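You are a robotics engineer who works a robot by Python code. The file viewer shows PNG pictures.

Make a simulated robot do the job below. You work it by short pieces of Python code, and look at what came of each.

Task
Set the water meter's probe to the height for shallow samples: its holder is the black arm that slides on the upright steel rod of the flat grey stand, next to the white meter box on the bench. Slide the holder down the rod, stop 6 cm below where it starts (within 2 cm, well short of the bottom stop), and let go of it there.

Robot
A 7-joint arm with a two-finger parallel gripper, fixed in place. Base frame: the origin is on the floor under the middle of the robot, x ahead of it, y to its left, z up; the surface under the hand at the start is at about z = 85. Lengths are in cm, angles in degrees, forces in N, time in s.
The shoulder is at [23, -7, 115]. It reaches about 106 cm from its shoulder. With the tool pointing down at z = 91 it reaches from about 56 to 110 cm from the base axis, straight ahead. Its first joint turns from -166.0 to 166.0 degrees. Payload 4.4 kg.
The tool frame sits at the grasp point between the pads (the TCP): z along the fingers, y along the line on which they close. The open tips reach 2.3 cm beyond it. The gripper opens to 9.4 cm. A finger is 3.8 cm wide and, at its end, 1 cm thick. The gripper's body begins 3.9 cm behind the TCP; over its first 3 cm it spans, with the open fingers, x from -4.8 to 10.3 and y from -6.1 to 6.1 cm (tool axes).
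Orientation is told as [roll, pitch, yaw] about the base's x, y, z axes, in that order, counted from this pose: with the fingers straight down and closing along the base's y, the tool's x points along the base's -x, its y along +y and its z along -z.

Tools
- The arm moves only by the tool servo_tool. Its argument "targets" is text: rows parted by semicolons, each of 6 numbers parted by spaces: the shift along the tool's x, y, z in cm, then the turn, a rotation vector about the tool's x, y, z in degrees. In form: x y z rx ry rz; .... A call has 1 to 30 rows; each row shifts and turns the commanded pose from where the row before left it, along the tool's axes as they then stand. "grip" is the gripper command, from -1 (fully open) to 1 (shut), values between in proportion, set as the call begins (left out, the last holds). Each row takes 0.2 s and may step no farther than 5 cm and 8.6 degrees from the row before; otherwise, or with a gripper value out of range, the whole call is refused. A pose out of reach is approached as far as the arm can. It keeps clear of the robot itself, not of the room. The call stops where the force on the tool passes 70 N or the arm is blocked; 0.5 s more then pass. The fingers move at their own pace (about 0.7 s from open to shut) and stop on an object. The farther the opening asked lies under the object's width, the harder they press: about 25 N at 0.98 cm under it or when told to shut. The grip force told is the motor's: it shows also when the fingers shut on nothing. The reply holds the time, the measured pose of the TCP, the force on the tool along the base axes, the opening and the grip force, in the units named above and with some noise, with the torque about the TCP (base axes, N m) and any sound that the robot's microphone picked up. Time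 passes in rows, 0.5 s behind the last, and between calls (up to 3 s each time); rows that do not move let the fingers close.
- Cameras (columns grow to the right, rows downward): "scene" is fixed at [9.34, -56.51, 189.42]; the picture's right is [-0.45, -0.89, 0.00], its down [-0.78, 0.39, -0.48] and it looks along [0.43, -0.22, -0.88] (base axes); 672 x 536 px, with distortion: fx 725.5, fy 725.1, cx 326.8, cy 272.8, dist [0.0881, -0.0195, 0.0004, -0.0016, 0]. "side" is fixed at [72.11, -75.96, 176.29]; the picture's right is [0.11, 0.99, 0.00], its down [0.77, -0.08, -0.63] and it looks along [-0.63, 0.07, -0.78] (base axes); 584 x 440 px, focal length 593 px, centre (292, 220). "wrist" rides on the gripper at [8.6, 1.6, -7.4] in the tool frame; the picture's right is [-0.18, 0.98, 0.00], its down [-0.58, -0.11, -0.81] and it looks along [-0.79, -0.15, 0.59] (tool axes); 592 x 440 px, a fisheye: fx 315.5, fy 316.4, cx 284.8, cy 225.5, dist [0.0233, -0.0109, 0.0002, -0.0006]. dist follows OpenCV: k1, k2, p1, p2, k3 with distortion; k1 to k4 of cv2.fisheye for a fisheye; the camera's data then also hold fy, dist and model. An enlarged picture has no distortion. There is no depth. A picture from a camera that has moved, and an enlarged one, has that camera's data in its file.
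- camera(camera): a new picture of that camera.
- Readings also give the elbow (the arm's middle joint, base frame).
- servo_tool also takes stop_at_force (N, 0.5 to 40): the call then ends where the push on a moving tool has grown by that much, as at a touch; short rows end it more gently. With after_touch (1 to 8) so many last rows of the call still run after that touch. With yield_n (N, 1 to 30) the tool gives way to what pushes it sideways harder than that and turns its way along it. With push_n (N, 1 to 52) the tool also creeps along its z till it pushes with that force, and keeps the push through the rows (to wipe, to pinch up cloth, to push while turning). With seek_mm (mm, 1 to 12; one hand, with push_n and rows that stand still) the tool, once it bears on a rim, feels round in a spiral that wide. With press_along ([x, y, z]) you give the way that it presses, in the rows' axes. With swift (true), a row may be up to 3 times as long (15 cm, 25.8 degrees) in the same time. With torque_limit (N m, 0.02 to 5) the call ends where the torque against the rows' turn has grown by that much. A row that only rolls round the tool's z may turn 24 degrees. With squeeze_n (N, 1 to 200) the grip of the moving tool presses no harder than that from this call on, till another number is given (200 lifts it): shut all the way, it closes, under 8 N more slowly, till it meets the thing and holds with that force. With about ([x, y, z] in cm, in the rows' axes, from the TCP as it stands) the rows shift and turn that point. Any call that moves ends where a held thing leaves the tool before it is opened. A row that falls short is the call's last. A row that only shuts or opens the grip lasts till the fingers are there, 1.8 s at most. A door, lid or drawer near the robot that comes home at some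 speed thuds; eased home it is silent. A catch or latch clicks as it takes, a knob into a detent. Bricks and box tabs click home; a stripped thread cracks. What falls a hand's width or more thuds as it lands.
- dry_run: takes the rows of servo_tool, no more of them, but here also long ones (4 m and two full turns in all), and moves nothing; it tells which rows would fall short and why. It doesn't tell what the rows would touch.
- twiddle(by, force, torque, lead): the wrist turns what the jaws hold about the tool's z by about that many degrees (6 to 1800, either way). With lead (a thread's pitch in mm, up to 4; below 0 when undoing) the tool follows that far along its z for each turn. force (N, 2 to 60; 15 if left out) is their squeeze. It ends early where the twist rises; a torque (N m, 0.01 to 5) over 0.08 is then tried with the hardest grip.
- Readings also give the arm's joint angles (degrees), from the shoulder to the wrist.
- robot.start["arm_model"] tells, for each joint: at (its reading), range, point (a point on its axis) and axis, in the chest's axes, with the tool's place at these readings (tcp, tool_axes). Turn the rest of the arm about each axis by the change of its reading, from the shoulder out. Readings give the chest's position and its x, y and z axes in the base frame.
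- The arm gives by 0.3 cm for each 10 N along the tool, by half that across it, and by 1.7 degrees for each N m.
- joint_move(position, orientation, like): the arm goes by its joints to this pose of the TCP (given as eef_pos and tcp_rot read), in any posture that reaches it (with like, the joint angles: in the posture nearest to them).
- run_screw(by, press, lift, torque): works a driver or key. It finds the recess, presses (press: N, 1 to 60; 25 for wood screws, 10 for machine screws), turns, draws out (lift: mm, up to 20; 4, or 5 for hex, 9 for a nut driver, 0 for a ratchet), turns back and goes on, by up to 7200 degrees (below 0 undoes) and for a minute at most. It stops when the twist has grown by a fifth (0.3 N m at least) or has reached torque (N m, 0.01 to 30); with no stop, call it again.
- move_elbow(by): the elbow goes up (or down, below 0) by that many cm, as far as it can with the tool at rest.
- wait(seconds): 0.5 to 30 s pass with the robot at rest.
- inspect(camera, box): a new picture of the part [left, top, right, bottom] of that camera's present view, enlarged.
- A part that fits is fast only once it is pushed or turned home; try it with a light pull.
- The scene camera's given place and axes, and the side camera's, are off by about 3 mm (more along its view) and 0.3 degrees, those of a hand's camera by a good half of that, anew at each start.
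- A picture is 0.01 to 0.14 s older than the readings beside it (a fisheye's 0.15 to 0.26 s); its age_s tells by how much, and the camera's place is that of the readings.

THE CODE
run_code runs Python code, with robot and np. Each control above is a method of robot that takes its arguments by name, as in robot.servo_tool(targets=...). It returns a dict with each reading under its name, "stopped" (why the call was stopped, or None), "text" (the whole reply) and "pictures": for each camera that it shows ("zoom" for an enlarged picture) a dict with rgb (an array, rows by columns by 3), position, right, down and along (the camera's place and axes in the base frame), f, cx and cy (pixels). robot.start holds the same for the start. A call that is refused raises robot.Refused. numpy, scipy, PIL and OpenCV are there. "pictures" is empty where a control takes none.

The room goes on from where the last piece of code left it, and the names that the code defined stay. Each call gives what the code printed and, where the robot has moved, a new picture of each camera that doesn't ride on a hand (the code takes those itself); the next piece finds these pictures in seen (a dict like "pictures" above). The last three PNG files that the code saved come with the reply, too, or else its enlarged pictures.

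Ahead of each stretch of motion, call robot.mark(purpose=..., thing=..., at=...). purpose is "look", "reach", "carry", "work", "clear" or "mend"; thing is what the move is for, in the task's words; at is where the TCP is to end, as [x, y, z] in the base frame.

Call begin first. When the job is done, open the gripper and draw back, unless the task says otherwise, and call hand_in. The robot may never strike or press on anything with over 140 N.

Request:
begin()

```text
The code runs in /workdir/runs/start0.
time_s: 0.0
eef_pos: [11.02, -58.79, 133.51]
tcp_rot: [0.0, 0.0, 0.0]
ft_force: [-0.2, 1.1, 0.4]
ft_torque: [-0.03, -0.04, 0.03]
gripper_width: 9.38
grip_force: 0.0
joint angles: [103.1, 10.2, -0.2, 97.9, 0.0, 71.9, -103.2]
elbow: [20.34, -18.95, 160.12]
chest position: [23.05, -0.2, 115.0]
chest axes: [[1.0, 0.0, -0.0007], [0.0, 1.0, 0.0009], [0.0007, -0.0009, 1.0]]
at 0 s; pictures: scene, side
```

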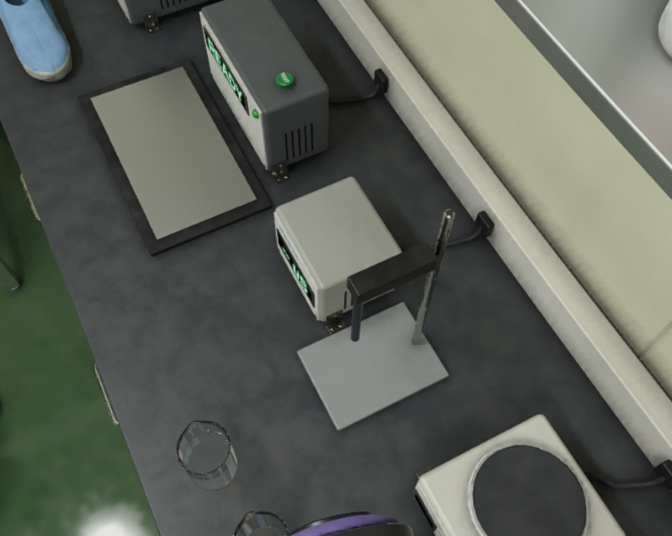

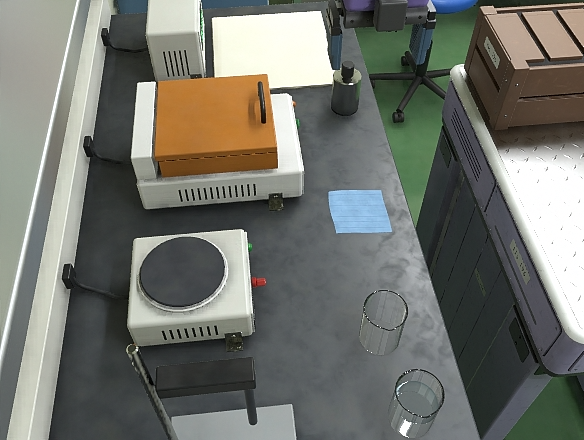

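```python
from PIL import Image
import json
print({k:v for k,v in robot.start.items() if k not in('pictures',)})
for k,p in robot.start['pictures'].items():
    print(k,{a:b for a,b in p.items() if a!='rgb'})
z1=robot.inspect(camera='scene',box=[290,190,490,390])
z2=robot.inspect(camera='side',box=[110,320,310,440])
w=robot.camera(camera='wrist')
for n,z in (('z1',z1),('z2',z2),('w',w)):
    for k,p in z['pictures'].items():
        print(n,k,p['rgb'].shape,{a:b for a,b in p.items() if a!='rgb'})
        Image.fromarray(p['rgb']).save(n+'.png')
```

```text
{'stopped': None, 'text': 'time_s: 0.0\neef_pos: [11.02, -58.79, 133.51]\ntcp_rot: [0.0, 0.0, 0.0]\nft_force: [-0.2, 1.1, 0.4]\nft_torque: [-0.03, -0.04, 0.03]\ngripper_width: 9.38\ngrip_force: 0.0\njoint angles: [103.1, 10.2, -0.2, 97.9, 0.0, 71.9, -103.2]\nelbow: [20.34, -18.95, 160.12]\nchest position: [23.05, -0.2, 115.0]\nchest axes: [[1.0, 0.0, -0.0007], [0.0, 1.0, 0.0009], [0.0007, -0.0009, 1.0]]', 'time_s': 0.0, 'eef_pos': [11.02, -58.79, 133.51], 'tcp_rot': [0.0, 0.0, 0.0], 'ft_force': [-0.2, 1.1, 0.4], 'ft_torque': [-0.03, -0.04, 0.03], 'gripper_width': 9.38, 'grip_force': 0.0, 'joint angles': [103.1, 10.2, -0.2, 97.9, 0.0, 71.9, -103.2], 'elbow': [20.34, -18.95, 160.12], 'chest position': [23.05, -0.2, 115.0], 'chest axes': [[1.0, 0.0, -0.0007], [0.0, 1.0, 0.0009], [0.0007, -0.0009, 1.0]], 'arm_model': {'at': [103.06, 10.24, -0.17, 97.87, 0.03, 71.88, -103.24], 'range': [[-164.0, 164.0], [-84.0, 118.0], [-147.0, 147.0], [2.0, 147.0], [-164.0, 164.0], [-115.0, 115.0], [-172.0, 172.0]], 'point': [[-0.07, -6.91, -15.95], [-0.08, -6.89, 0.05], [-0.65, -9.3, 13.82], [-2.92, -18.94, 45.21], [-6.1, -32.45, 45.09], [-12.21, -58.48, 36.37], [-12.21, -58.49, 29.37]], 'axis': [[0.0007, -0.0009, -1.0], [0.9741, -0.2259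, 0.0009], [-0.0408, -0.1722, 0.9842], [0.9735, -0.2288, 0.0003], [-0.2174, -0.9255, -0.31], [0.9734, -0.229, 0.0009], [0.0007, -0.0011, -1.0]], 'slides': [False, False, False, False, False, False, False], 'tcp': [-12.2, -58.5, 18.67], 'tool_axes': [[-1.0, -0.0001, -0.0007], [-0.0001, 1.0, -0.0011], [0.0007, -0.0011, -1.0]]}}
scene {'position': array([  9.34, -56.51, 189.42]), 'right': array([-0.4506, -0.8927,  0.    ]), 'down': array([-0.7811,  0.3942, -0.4842]), 'along': array([ 0.4323, -0.2182, -0.875 ]), 'f': 725.5, 'cx': 326.8, 'cy': 272.8, 'fy': 725.1, 'dist': array([ 0.0881, -0.0195,  0.0004, -0.0016,  0.    ]), 'model': 'radial', 'age_s': 0.029}
wrist {'position': array([  2.26, -57.12, 140.9 ]), 'right': array([1.831e-01, 9.831e-01, 5.000e-04]), 'down': array([ 0.5836, -0.1092,  0.8047]), 'along': array([ 0.7911, -0.1472, -0.5937]), 'f': 315.5, 'cx': 284.8, 'cy': 225.5, 'fy': 316.4, 'dist': array([ 0.0233, -0.0109,  0.0002, -0.0006]), 'model': 'fisheye', 'age_s': 0.153}
side {'position': array([ 72.11, -75.96, 176.29]), 'right': array([0.1081, 0.9941, 0.    ]), 'down': array([ 0.7713, -0.0839, -0.6309]), 'along': array([-0.6272,  0.0682, -0.7759]), 'f': 593.0, 'cx': 292.0, 'cy': 220.0, 'age_s': 0.034}
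z1 zoom (538, 672, 3) {'position': array([  9.34, -56.51, 189.42]), 'right': array([-0.4506, -0.8927,  0.    ]), 'down': array([-0.7811,  0.3942, -0.4842]), 'along': array([ 0.4323, -0.2182, -0.875 ]), 'f': 1953.4, 'cx': 166.5, 'cy': 222.6, 'age_s': 0.029}
z2 zoom (440, 584, 3) {'position': array([ 72.11, -75.96, 176.29]), 'right': array([0.1081, 0.9941, 0.    ]), 'down': array([ 0.7713, -0.0839, -0.6309]), 'along': array([-0.6272,  0.0682, -0.7759]), 'f': 1731.5, 'cx': 531.4, 'cy': -202.4, 'age_s': 0.034}
w wrist (440, 592, 3) {'position': array([  2.26, -57.12, 140.9 ]), 'right': array([1.831e-01, 9.831e-01, 5.000e-04]), 'down': array([ 0.5836, -0.1092,  0.8047]), 'along': array([ 0.7911, -0.1472, -0.5937]), 'f': 315.5, 'cx': 284.8, 'cy': 225.5, 'fy': 316.4, 'dist': array([ 0.0233, -0.0109,  0.0002, -0.0006]), 'model': 'fisheye', 'age_s': 0.153}
at 0 s; pictures: z1.png, z2.png, w.png
```

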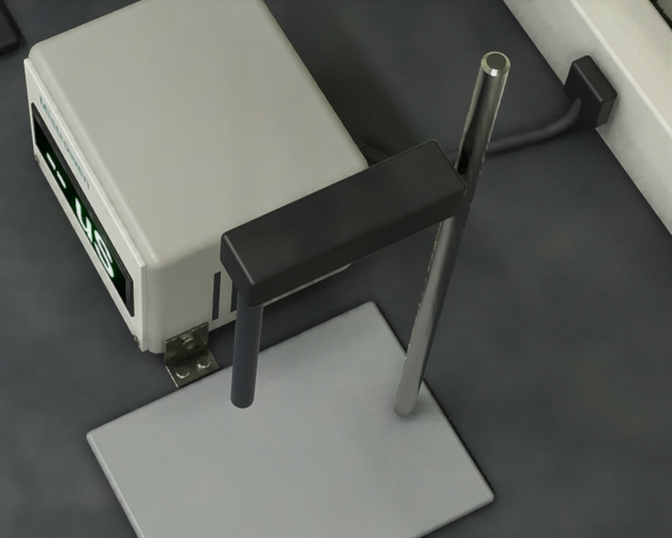

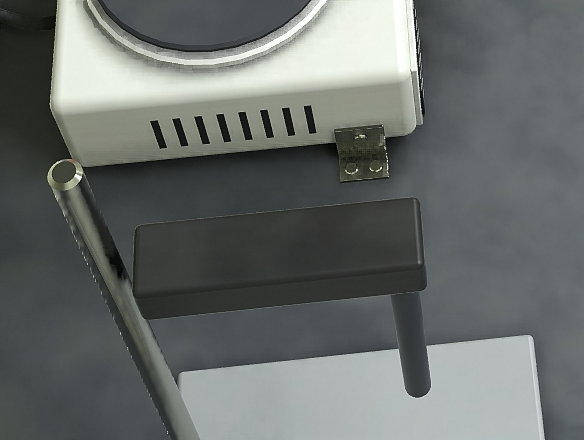

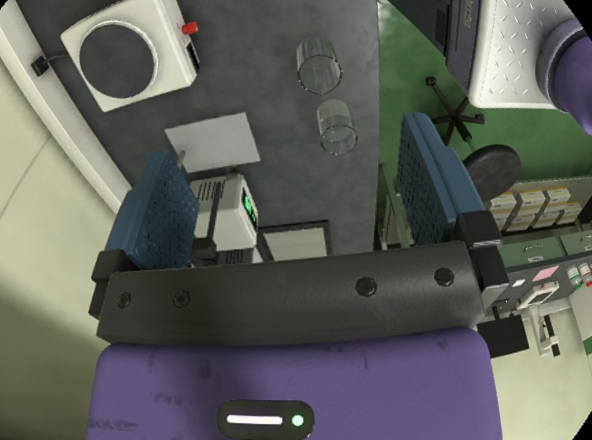

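```python
import cv2
def ray(p,u,v):
    if 'dist' in p and p.get('model')=='fisheye':
        K=np.array([[p['f'],0,p['cx']],[0,p['fy'],p['cy']],[0,0,1]])
        x,y=cv2.fisheye.undistortPoints(np.array([[[u,v]]],float),K,np.array(p['dist']))[0,0]
    elif 'dist' in p:
        K=np.array([[p['f'],0,p['cx']],[0,p['fy'],p['cy']],[0,0,1]])
        x,y=cv2.undistortPoints(np.array([[[u,v]]],float),K,np.array(p['dist']))[0,0]
    else:
        x=(u-p['cx'])/p['f'];y=(v-p['cy'])/p['f']
    d=x*np.array(p['right'])+y*np.array(p['down'])+np.array(p['along'])
    return np.array(p['position'],float),d/np.linalg.norm(d)
def tri(*rs):
    A=np.zeros((3,3));b=np.zeros(3)
    for o,d in rs:
        M=np.eye(3)-np.outer(d,d);A+=M;b+=M@o
    X=np.linalg.solve(A,b)
    return X,[np.linalg.norm(np.cross(X-o,d)) for o,d in rs]
def onz(r,z):
    o,d=r;return o+d*(z-o[2])/d[2]
def proj(p,X):
    X=np.atleast_2d(X)-p['position']
    c=np.stack([X@p['right'],X@p['down'],X@p['along']],1)
    K=np.array([[p['f'],0,p['cx']],[0,p.get('fy',p['f']),p['cy']],[0,0,1]])
    if p.get('model')=='fisheye':
        return cv2.fisheye.projectPoints(c[None],np.zeros(3),np.zeros(3),K,np.array(p['dist']))[0].reshape(-1,2)
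    return cv2.projectPoints(c,np.zeros(3),np.zeros(3),K,np.array(p.get('dist',np.zeros(5))))[0].reshape(-1,2)
A=z1['pictures']['zoom'];B=z2['pictures']['zoom']
np.set_printoptions(precision=2,suppress=True)
pts={'rodtop':((495.5,62),(65,174)),
'top rod +x':((433,140),(135,293)),
'top rod -x':((467,185),(135,226)),
'top free +x':((221,234),(425,266)),
'top free -x':((250,285),(418,198)),
'probe tip':((242,401),(418,390)),
'plate -x rod':((494,497),(179,373)),
}
for k,(a,b) in pts.items():
    X,e=tri(ray(A,*a),ray(B,*b));print(k,X,np.round(e,2))
S=robot.start['pictures']['scene']
for uv in [(297,352),(403,303),(448,376),(338,429)]: print(onz(ray(S,*uv),86))
print('rod foot',onz(ray(A,405,411),86))
z3=robot.inspect(camera='scene',box=[340,225,460,345]);Image.fromarray(z3['pictures']['zoom']['rgb']).save('z3.png')
z4=robot.inspect(camera='wrist',box=[150,100,290,280]);Image.fromarray(z4['pictures']['zoom']['rgb']).save('z4.png')
```

```text
rodtop [ 43.19 -88.82 122.21] [0.04 0.04]
top rod +x [ 44.5  -87.64 115.01] [0.07 0.07]
top rod -x [ 41.82 -87.76 115.03] [0.04 0.04]
top free +x [ 44.56 -76.96 114.95] [0.02 0.02]
top free -x [ 41.79 -76.97 114.93] [0.07 0.07]
probe tip [ 43.19 -77.92  98.82] [0.05 0.05]
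plate -x rod [ 36.31 -90.68  86.44] [0.05 0.05]
[ 50.09 -71.96  86.  ]
[ 50.07 -90.65  86.  ]
[ 36.36 -90.59  86.  ]
[ 36.58 -72.09  86.  ]
rod foot [ 43.22 -88.96  86.  ]
at 0 s; pictures: z3.png, z4.png
```

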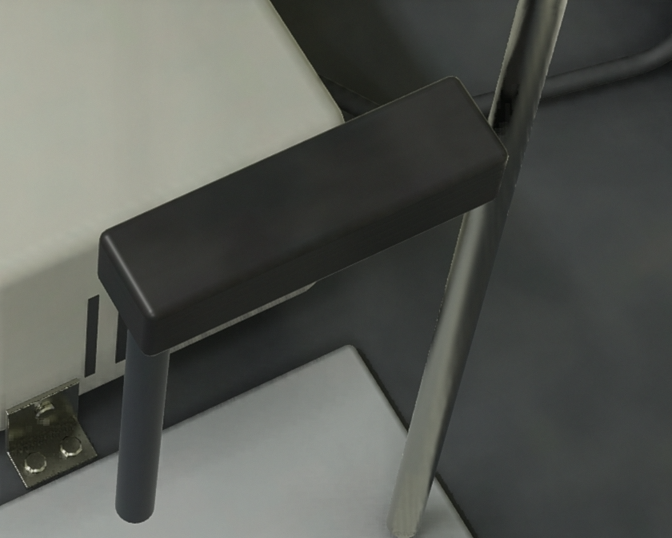

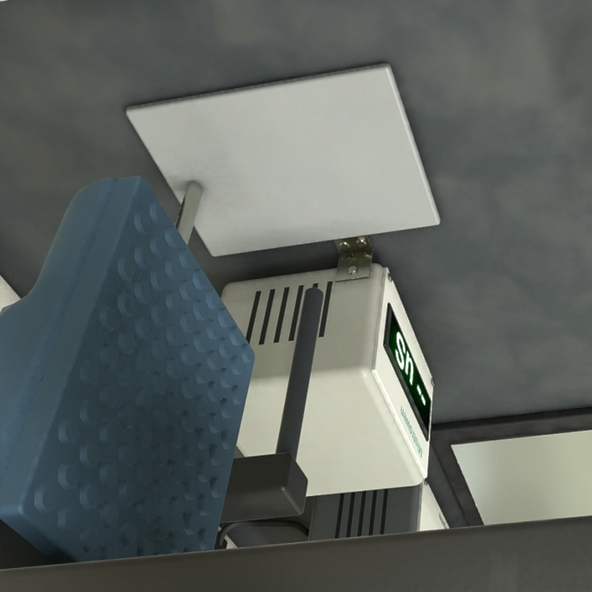

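```python
from scipy.spatial.transform import Rotation as Rot, Slerp
D=robot.start['pictures']['side']
def onx(r,x):
    o,d=r;return o+d*(x-o[0])/d[0]
C=z3['pictures']['zoom']
print('bottom -x free',onx(ray(C,148,355),41.7),'top',onx(ray(C,148,316),41.7))
print('bottom +x',onx(ray(B,425,290),44.65),onx(ray(B,145,319),44.65))
# shelf edge: line along x
def yz(r):
    o,d=r;o=o.copy();d=d.copy();o[0]=0;d[0]=0;return o,d/np.linalg.norm(d)
print('shelf',tri(yz(ray(S,497,0)),yz(ray(D,66,0))),tri(yz(ray(S,671,193)),yz(ray(D,0,335))))
print('meter top corners z=96', [onz(ray(S,*uv),96) for uv in [(276,208),(353,178),(402,250),(320,290)]])
R0=np.diag([-1.,1,-1])
def Rof(rpy): return Rot.from_euler('xyz',rpy,degrees=True).as_matrix()@R0
def rows(p0,Ra,poses):
    out=[];p=np.array(p0,float);R=Ra
    for q,Q in poses:
        d=R.T@(np.array(q)-p);rv=Rot.from_matrix(R.T@Q).as_rotvec(degrees=True)
        out.append(np.r_[d,rv]);p=np.array(q);R=Q
    return out
def txt(rs): return '; '.join(' '.join('%.3f'%v for v in r) for r in rs)
p0=np.array(robot.start['eef_pos']);p3=np.array([43.18,-80.3,121.0])
p1=p0+np.array([12,-8,0]);p2=p3+np.array([0,0,10])
N=16;poses=[]
for i in range(1,N+1):
    t=i/N;s=0.5*t+0.5*(3*t*t-2*t**3)
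    q=(1-s)**3*p0+3*s*(1-s)**2*p1+3*s*s*(1-s)*p2+s**3*p3
    u=min(1,i/14);u=0.5*u+0.5*(3*u*u-2*u**3)
    poses.append((q,Rof([0,0,-90*u])))
rs=rows(p0,Rof([0,0,0]),poses)
print(np.array([[np.linalg.norm(r[:3]),np.linalg.norm(r[3:])] for r in rs]).T)
print(robot.dry_run(targets=txt(rs)+'; 0 0 7 0 0 0; 0 0 6 0 0 0')['text'])
z5=robot.inspect(camera='side',box=[310,0,450,100]);Image.fromarray(z5['pictures']['zoom']['rgb']).save('z5.png')
```

```text
bottom -x free [ 41.7  -76.94 112.95] top [ 41.7  -76.84 115.27]
bottom +x [ 44.65 -77.07 113.  ] [ 44.65 -87.68 113.  ]
shelf (array([  0.  , -90.63, 147.85]), [np.float64(0.0), np.float64(4.440892098500626e-14)]) (array([  0.  , -88.47, 150.61]), [np.float64(4.973799150320701e-14), np.float64(5.684341886080802e-14)])
meter top corners z=96 [array([ 69.26, -77.96,  96.  ]), array([ 68.95, -91.25,  96.  ]), array([ 53.91, -91.61,  96.  ]), array([ 53.39, -77.64,  96.  ])]
[[1.63 2.19 2.72 3.19 3.57 3.83 3.93 3.87 3.66 3.32 2.89 2.43 2.   1.64
  1.35 1.08]
 [3.87 5.05 6.03 6.82 7.41 7.81 8.   8.   7.81 7.41 6.82 6.03 5.05 3.87
  0.   0.  ]]
every row is in reach
at 0 s; pictures: scene, side, z5.png
```

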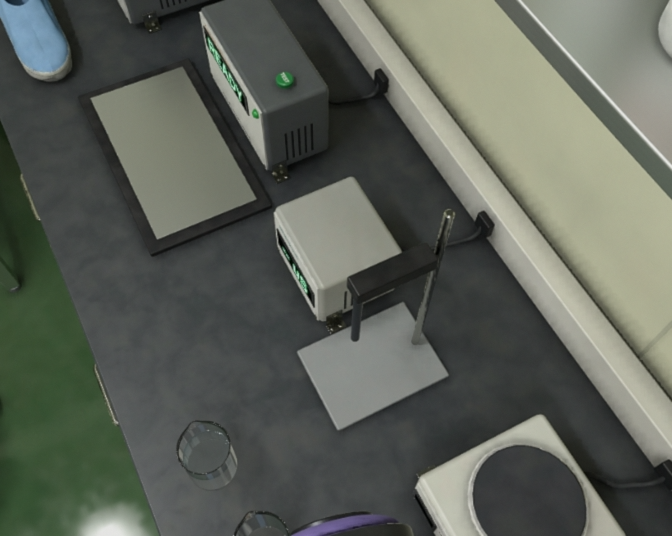

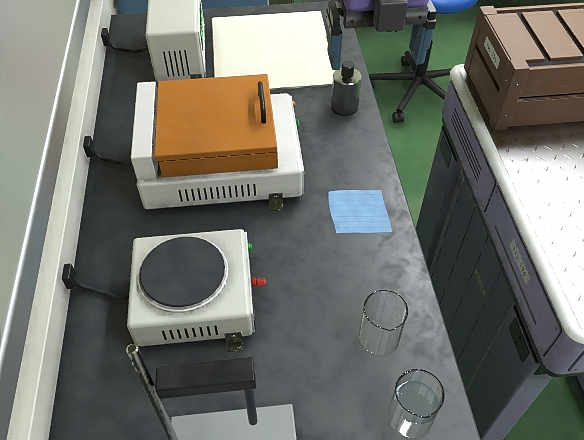

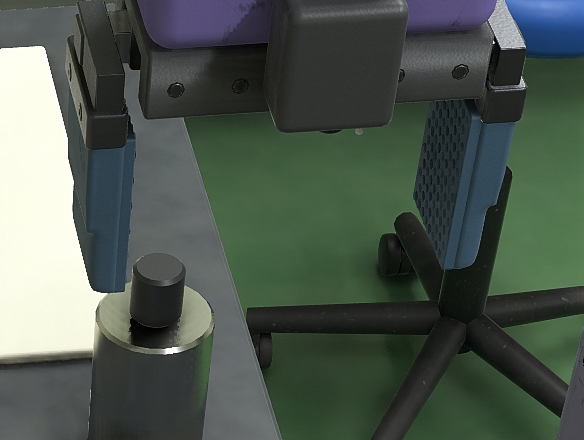

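```python
za=robot.inspect(camera='scene',box=[460,0,672,220])['pictures']['zoom'];Image.fromarray(za['rgb']).save('za.png')
zb=robot.inspect(camera='side',box=[0,0,200,380])['pictures']['zoom'];Image.fromarray(zb['rgb']).save('zb.png')
zc=robot.inspect(camera='scene',box=[260,440,440,536])['pictures']['zoom'];Image.fromarray(zc['rgb']).save('zc.png')
```

```text
at 0 s; pictures: za.png, zb.png, zc.png
```

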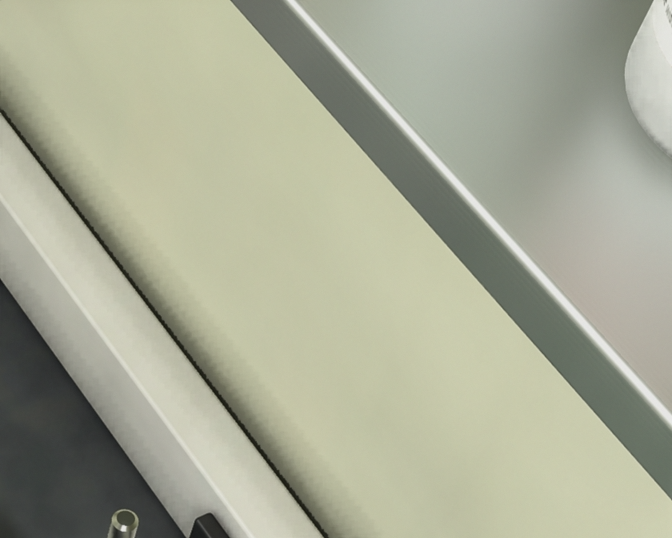

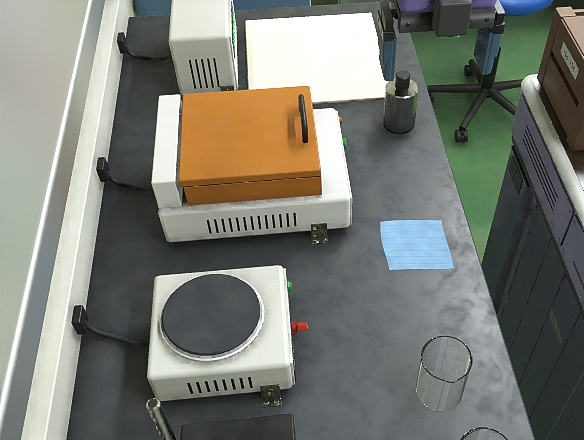

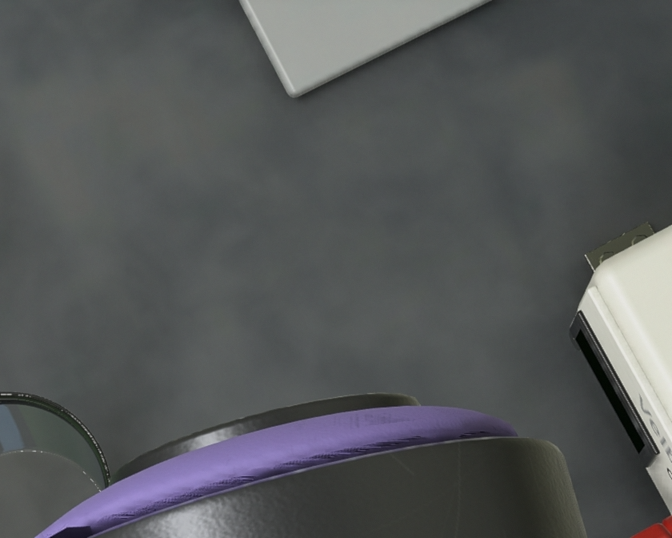

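```python
for a,b in [((231,0),(86,0)),((671,497),(11,439)),((290,0),(74,0)),((671,420),(0,405))]:
    print(tri(yz(ray(za,*a)),yz(ray(zb,*b)))[0])
for q,Q in poses: print(q, 'wrist z',round(q[2]+17.7,1))
# wrist extent
for uv in [(400,393),(500,420),(560,445),(200,430)]:
    print([onz(ray(zc,*uv),z)-p0 for z in (145,151,156)])
```

```text
[  0.   -89.09 149.51]
[  0.   -86.82 152.31]
[  0.   -88.66 151.97]
[  0.   -86.38 154.63]
[ 12.38 -59.7  133.5 ] wrist z 151.2
[ 14.2  -60.91 133.45] wrist z 151.2
[ 16.46 -62.42 133.35] wrist z 151.0
[ 19.11 -64.19 133.16] wrist z 150.9
[ 22.06 -66.16 132.85] wrist z 150.6
[ 25.22 -68.28 132.4 ] wrist z 150.1
[ 28.45 -70.44 131.79] wrist z 149.5
[ 31.6  -72.54 131.  ] wrist z 148.7
[ 34.53 -74.51 130.03] wrist z 147.7
[ 37.12 -76.24 128.89] wrist z 146.6
[ 39.27 -77.68 127.6 ] wrist z 145.3
[ 40.92 -78.79 126.21] wrist z 143.9
[ 42.07 -79.56 124.77] wrist z 142.5
[ 42.77 -80.03 123.36] wrist z 141.1
[ 43.1  -80.25 122.08] wrist z 139.8
[ 43.18 -80.3  121.  ] wrist z 138.7
[array([ 4.91, -3.71, 11.49]), array([ 4.02, -2.9 , 17.49]), array([ 3.28, -2.23, 22.49])]
[array([ 3.84, -4.92, 11.49]), array([ 3.09, -3.95, 17.49]), array([ 2.47, -3.14, 22.49])]
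[array([ 3.08, -5.57, 11.49]), array([ 2.44, -4.51, 17.49]), array([ 1.9 , -3.63, 22.49])]
[array([ 5.83, -0.64, 11.49]), array([ 4.81, -0.25, 17.49]), array([ 3.97,  0.08, 22.49])]
at 0 s; pictures: none, as the robot has not moved
```

```python
p3=np.array([43.18,-80.3,119.5])
p1=p0+np.array([12,-8,-2]);p2=p3+np.array([0,0,7])
poses=[]
for i in range(1,N+1):
    t=i/N;s=0.5*t+0.5*(3*t*t-2*t**3)
    q=(1-s)**3*p0+3*s*(1-s)**2*p1+3*s*s*(1-s)*p2+s**3*p3
    u=min(1,i/14);u=0.5*u+0.5*(3*u*u-2*u**3)
    poses.append((q,Rof([0,0,-90*u])))
rs=rows(p0,Rof([0,0,0]),poses)
robot.mark(purpose='reach',thing='probe holder (black arm)',at=[43.18,-80.3,114.4])
r=robot.servo_tool(targets=txt(rs))
print(r['text'])
w=robot.camera(camera='wrist')['pictures']['wrist'];Image.fromarray(w['rgb']).save('w.png')
im=cv2.resize(w['rgb'],None,fx=2,fy=2,interpolation=cv2.INTER_CUBIC)
cs=np.array([[x,y,115] for x,y in [(41.7,-87.8),(44.65,-87.8),(44.65,-76.9),(41.7,-76.9)]]+[[43.19,-88.82,122.2]])
for u,v in proj(w,cs): cv2.circle(im,(int(2*u+.5),int(2*v+.5)),3,(255,0,0),-1)
Image.fromarray(im).save('w2.png')
```

```text
time_s: 4.4
eef_pos: [43.07, -80.12, 119.4]
tcp_rot: [-0.1, 0.2, -90.2]
ft_force: [-0.4, -0.7, 0.6]
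ft_torque: [-0.02, 0.02, 0.02]
gripper_width: 9.38
grip_force: 0.0
joint angles: [70.0, 43.5, -9.1, 64.6, 6.5, 72.4, 11.5]
elbow: [34.14, -40.26, 145.99]
joints allow a turn about the tool's z of: [180.0, -210.0]
chest position: [23.09, -0.25, 115.0]
chest axes: [[1.0, 0.0, -0.001], [0.0, 1.0, 0.0014], [0.001, -0.0014, 1.0]]
at 4 s; pictures: scene, side, w.png, w2.png
```

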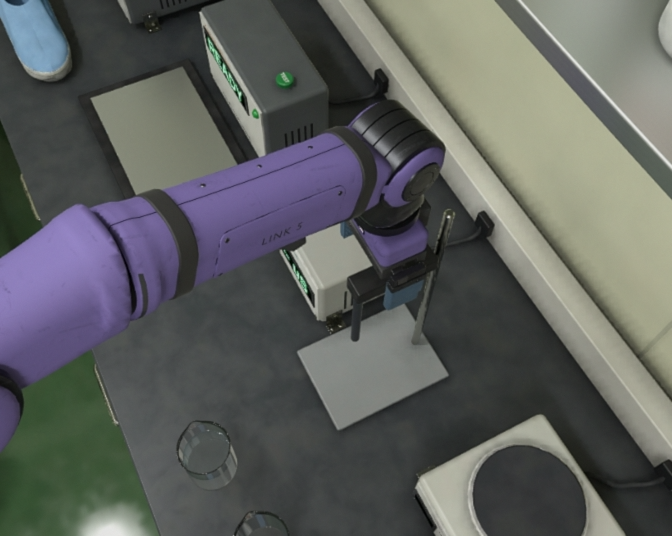

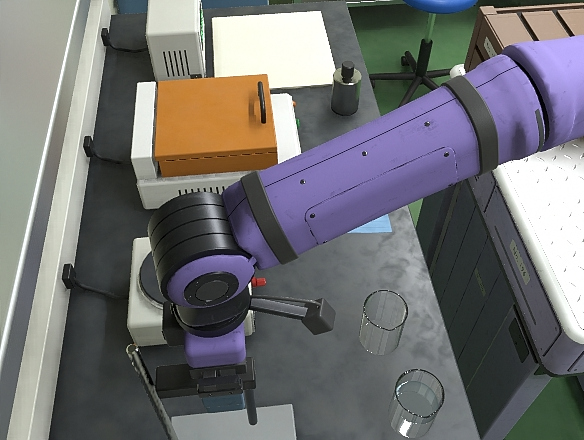

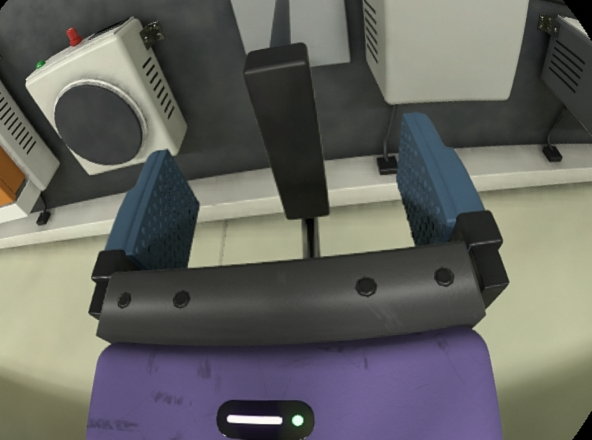

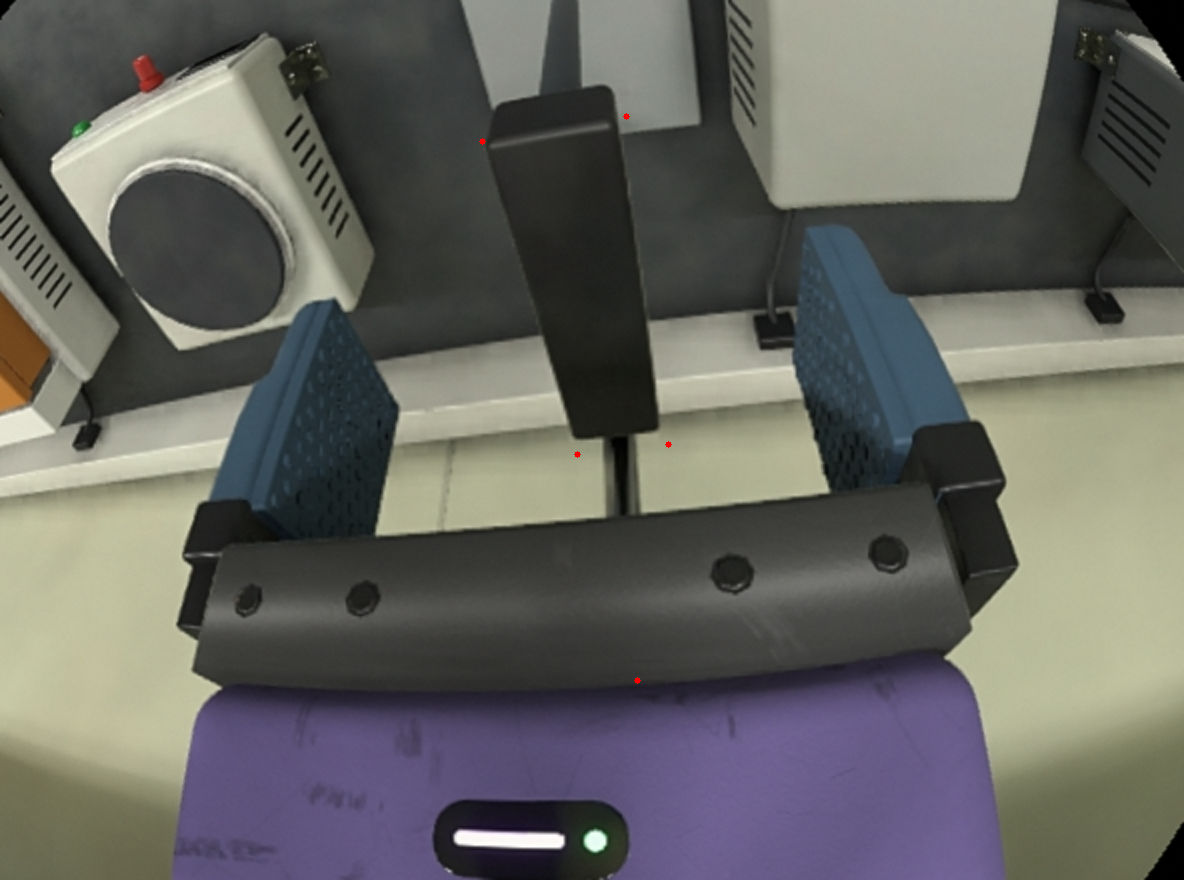

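```python
for uv in [(489,146),(617,122),(574,438),(659,429)]:
    print(onz(ray(w,uv[0]/2,uv[1]/2),114.8))
robot.mark(purpose='reach',thing='probe holder (black arm)',at=[43.13,-80.2,114.0])
r=robot.servo_tool(targets='0 0.02 1.2 0 0 0; 0 0.02 1.7 0 0 0; 0 0 1.6 0 0 0; 0 0 0.9 0 0 0')
print(r['text'])
if r['stopped'] is None and np.linalg.norm(r['ft_force'])<4:
    r=robot.servo_tool(targets='0 0 0 0 0 0',grip=1)
    print(r['text'])
g0=r
wg=robot.camera(camera='wrist')['pictures']['wrist'];Image.fromarray(wg['rgb']).save('w.png')
A1=robot.inspect(camera='scene',box=[290,190,490,390])['pictures']['zoom'];Image.fromarray(A1['rgb']).save('z1.png')
B1=robot.inspect(camera='side',box=[110,320,310,440])['pictures']['zoom'];Image.fromarray(B1['rgb']).save('z2.png')
```

```text
[ 41.77 -77.13 114.8 ]
[ 44.46 -77.09 114.8 ]
[ 41.71 -87.21 114.8 ]
[ 44.42 -87.24 114.8 ]
time_s: 5.6
eef_pos: [43.09, -80.19, 114.29]
tcp_rot: [-0.1, 0.1, -90.2]
ft_force: [0.2, 0.1, -0.2]
ft_torque: [0.02, 0.03, -0.05]
gripper_width: 9.38
grip_force: 0.1
joint angles: [69.8, 45.6, -9.0, 68.3, 7.0, 66.7, 11.2]
elbow: [35.12, -41.45, 145.14]
joints allow a turn about the tool's z of: [180.0, -210.0]
chest position: [23.09, -0.25, 115.0]
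chest axes: [[1.0, 0.0, -0.001], [0.0, 1.0, 0.0014], [0.001, -0.0014, 1.0]]
time_s: 6.3
eef_pos: [42.97, -80.21, 114.23]
tcp_rot: [-0.1, 0.2, -90.1]
ft_force: [-0.5, -1.0, 1.5]
mean force: [-0.54, 0.13, 0.26]
ft_torque: [0.07, 0.13, 0.0]
gripper_width: 2.98
grip_force: 25.0
joint angles: [69.9, 45.6, -9.0, 68.3, 7.0, 66.8, 11.1]
elbow: [34.86, -41.4, 144.71]
joints allow a turn about the tool's z of: [180.0, -210.0]
chest position: [23.13, -0.17, 115.0]
chest axes: [[1.0, -0.0001, -0.001], [0.0001, 1.0, 0.0014], [0.001, -0.0014, 1.0]]
at 6 s; pictures: scene, side, w.png, z1.png, z2.png
```

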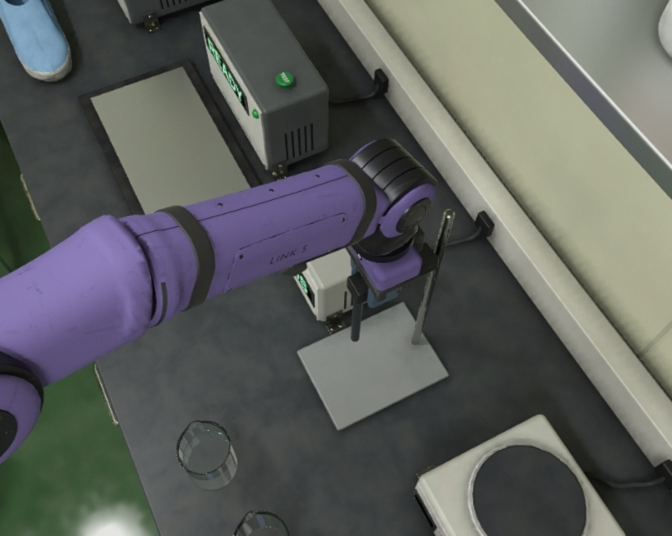

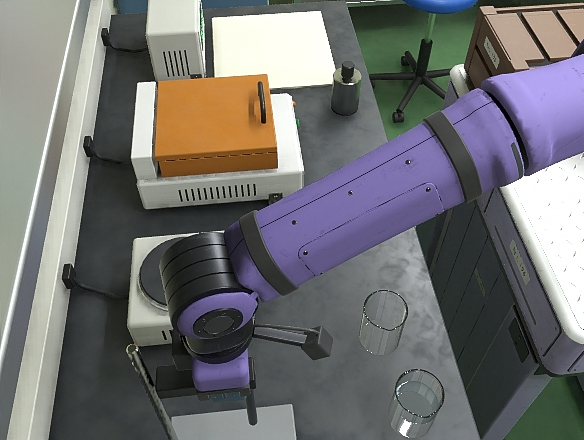

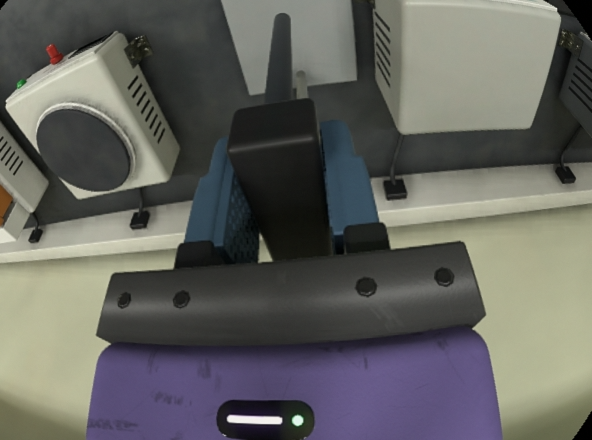

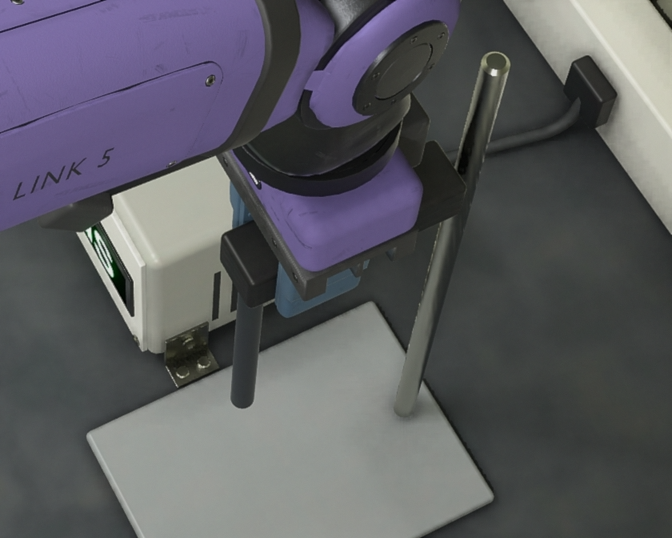

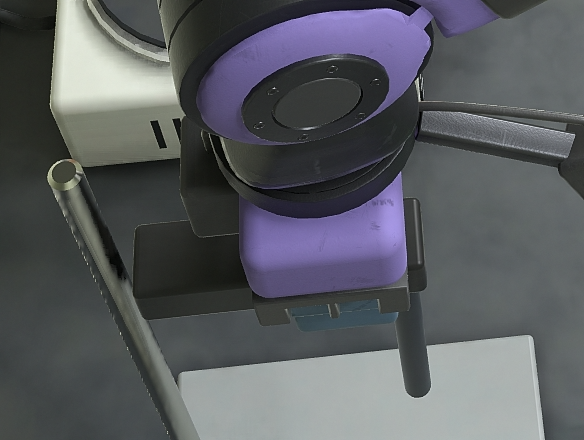

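```python
robot.mark(purpose='work',thing='probe holder (black arm)',at=[43.05,-80.2,108.2])
r=robot.servo_tool(targets='; '.join(['0 0 0.3 0 0 0']+['0 0 0.5 0 0 0']*11+['0 0 0.35 0 0 0']),stop_at_force=35)
print(r['text'])
wg=robot.camera(camera='wrist')['pictures']['wrist'];Image.fromarray(wg['rgb']).save('w.png')
A2=robot.inspect(camera='scene',box=[290,190,490,390])['pictures']['zoom'];Image.fromarray(A2['rgb']).save('z1.png')
B2=robot.inspect(camera='side',box=[110,320,310,440])['pictures']['zoom'];Image.fromarray(B2['rgb']).save('z2.png')
print('expected tip',proj(A2,[43.19,-77.92,92.82]),proj(B2,[43.19,-77.92,92.82]))
```

```text
time_s: 9.4
eef_pos: [43.03, -80.08, 108.2]
tcp_rot: [0.1, 0.0, -90.0]
ft_force: [-0.2, -3.7, 1.3]
ft_torque: [-0.03, 0.08, 0.0]
gripper_width: 2.98
grip_force: 25.3
joint angles: [69.9, 48.6, -8.8, 71.5, 7.7, 60.4, 10.5]
elbow: [35.25, -42.77, 142.83]
joints allow a turn about the tool's z of: [190.0, -210.0]
chest position: [23.14, -0.19, 115.0]
chest axes: [[1.0, 0.0, -0.001], [0.0, 1.0, 0.0016], [0.001, -0.0016, 1.0]]
expected tip [[239.12 446.36]] [[425.24 436.06]]
at 9 s; pictures: scene, side, w.png, z1.png, z2.png
```

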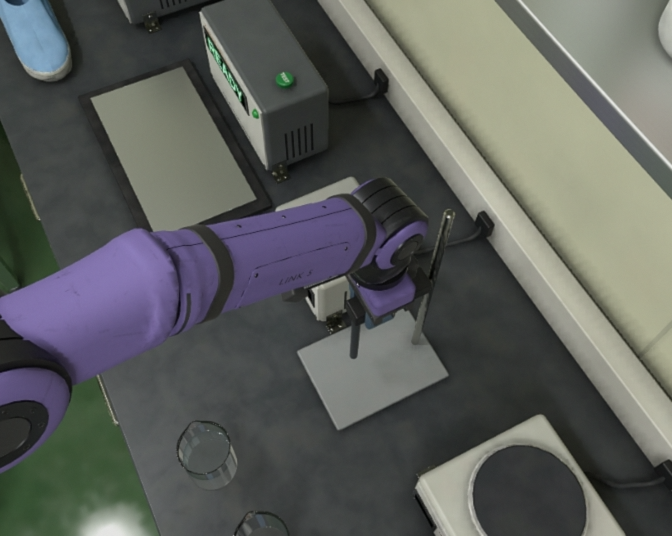

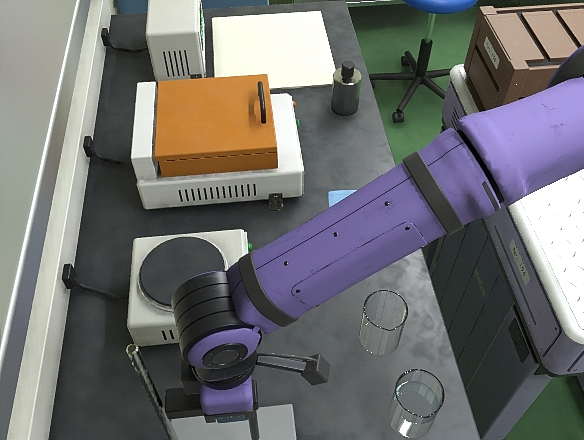

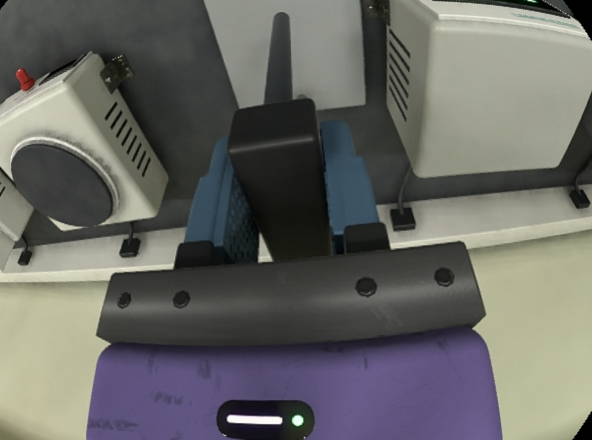

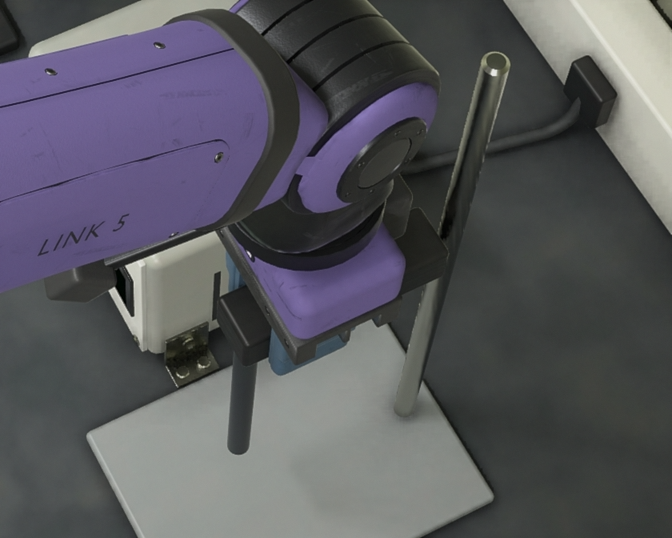

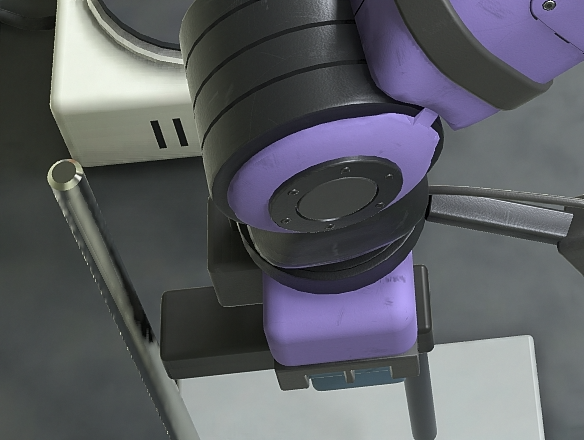

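```python
robot.mark(purpose='clear',thing='probe holder (black arm)',at=[43.05,-68.2,124.1])
r=robot.servo_tool(targets='0 0 0 0 0 0',grip=-1)
print(r['gripper_width'],r['ft_force'])
if r['gripper_width']>7:
    r=robot.servo_tool(targets='0.1 0 -1.2 0 0 0; 0.4 0 -2.4 0 0 0; 1 0 -3 0 0 0; 2 0 -3 0 0 0; 2.7 0 -2.6 0 0 0; 2.7 0 -2 0 0 0; 2.1 0 -1.2 0 0 0; 1 0 -0.6 0 0 0')
    print(r['text'])
A3=robot.inspect(camera='scene',box=[290,190,490,390])['pictures']['zoom'];Image.fromarray(A3['rgb']).save('z1.png')
B3=robot.inspect(camera='side',box=[110,320,310,440])['pictures']['zoom'];Image.fromarray(B3['rgb']).save('z2.png')
```

```text
9.38 [-0.3, -0.2, -0.6]
time_s: 12.4
eef_pos: [43.07, -68.16, 124.03]
tcp_rot: [0.0, 0.1, -90.0]
ft_force: [0.8, 0.6, -0.9]
ft_torque: [0.04, -0.01, -0.02]
gripper_width: 9.38
grip_force: 0.0
joint angles: [65.3, 26.9, -9.5, 87.2, 4.7, 66.3, 14.3]
elbow: [32.96, -29.89, 154.55]
joints allow a turn about the tool's z of: [200.0, -230.0]
chest position: [23.14, -0.13, 115.0]
chest axes: [[1.0, 0.0001, -0.001], [-0.0001, 1.0, 0.0012], [0.001, -0.0012, 1.0]]
at 12 s; pictures: scene, side, z1.png, z2.png
```

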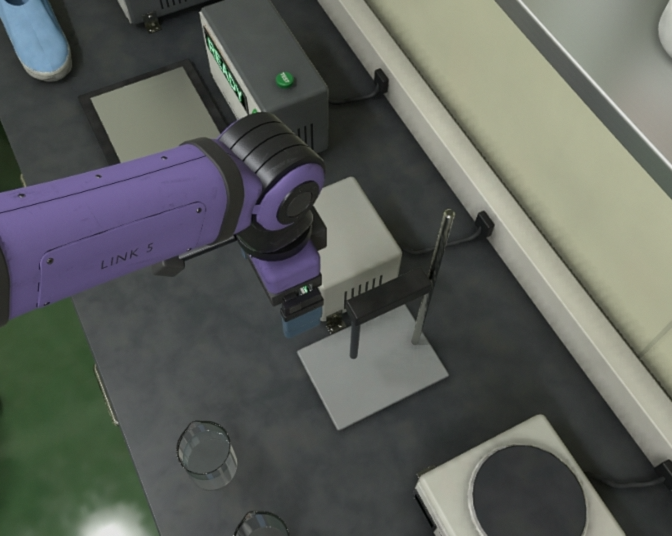

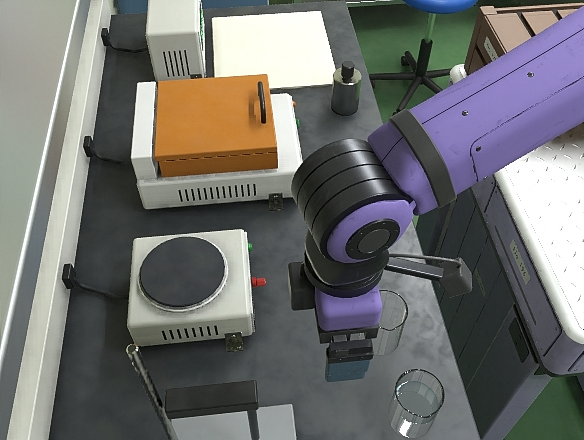

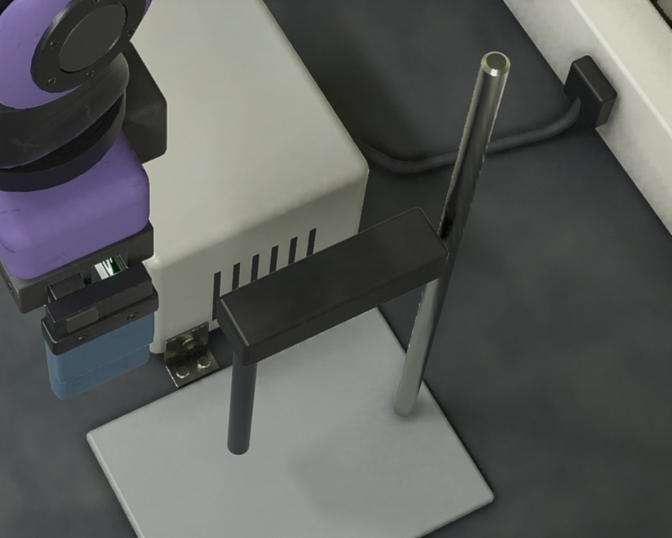

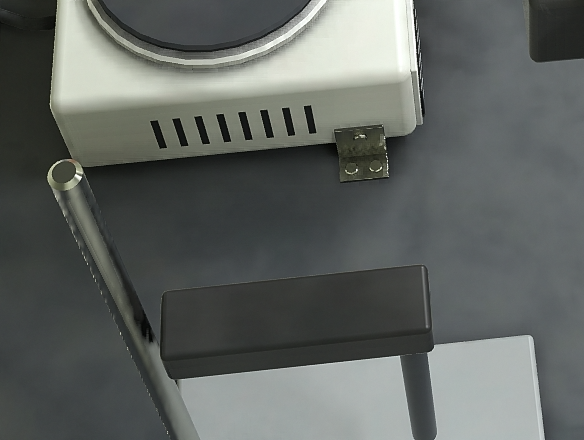

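```python
new={'top rod +x':((418,207),(162,357)),'top rod -x':((449,251),(162,292)),'top free +x':((218,298),(432,331)),'top free -x':((246,346),(426,265))}
for k,(a,b) in new.items():
    X,_=tri(ray(A3,*a),ray(B3,*b));X0,_=tri(ray(A,*pts[k][0]),ray(B,*pts[k][1]));print(k,X,X-X0)
```

```text
top rod +x [ 44.52 -87.67 108.86] [ 0.02 -0.03 -6.15]
top rod -x [ 41.81 -87.74 108.9 ] [-0.    0.01 -6.14]
top free +x [ 44.56 -76.97 108.75] [ 0.   -0.02 -6.19]
top free -x [ 41.78 -76.99 108.83] [-0.01 -0.01 -6.11]
at 12 s; pictures: none, as the robot has not moved
```

Request:
hand_in()

```text
Handed in.
```

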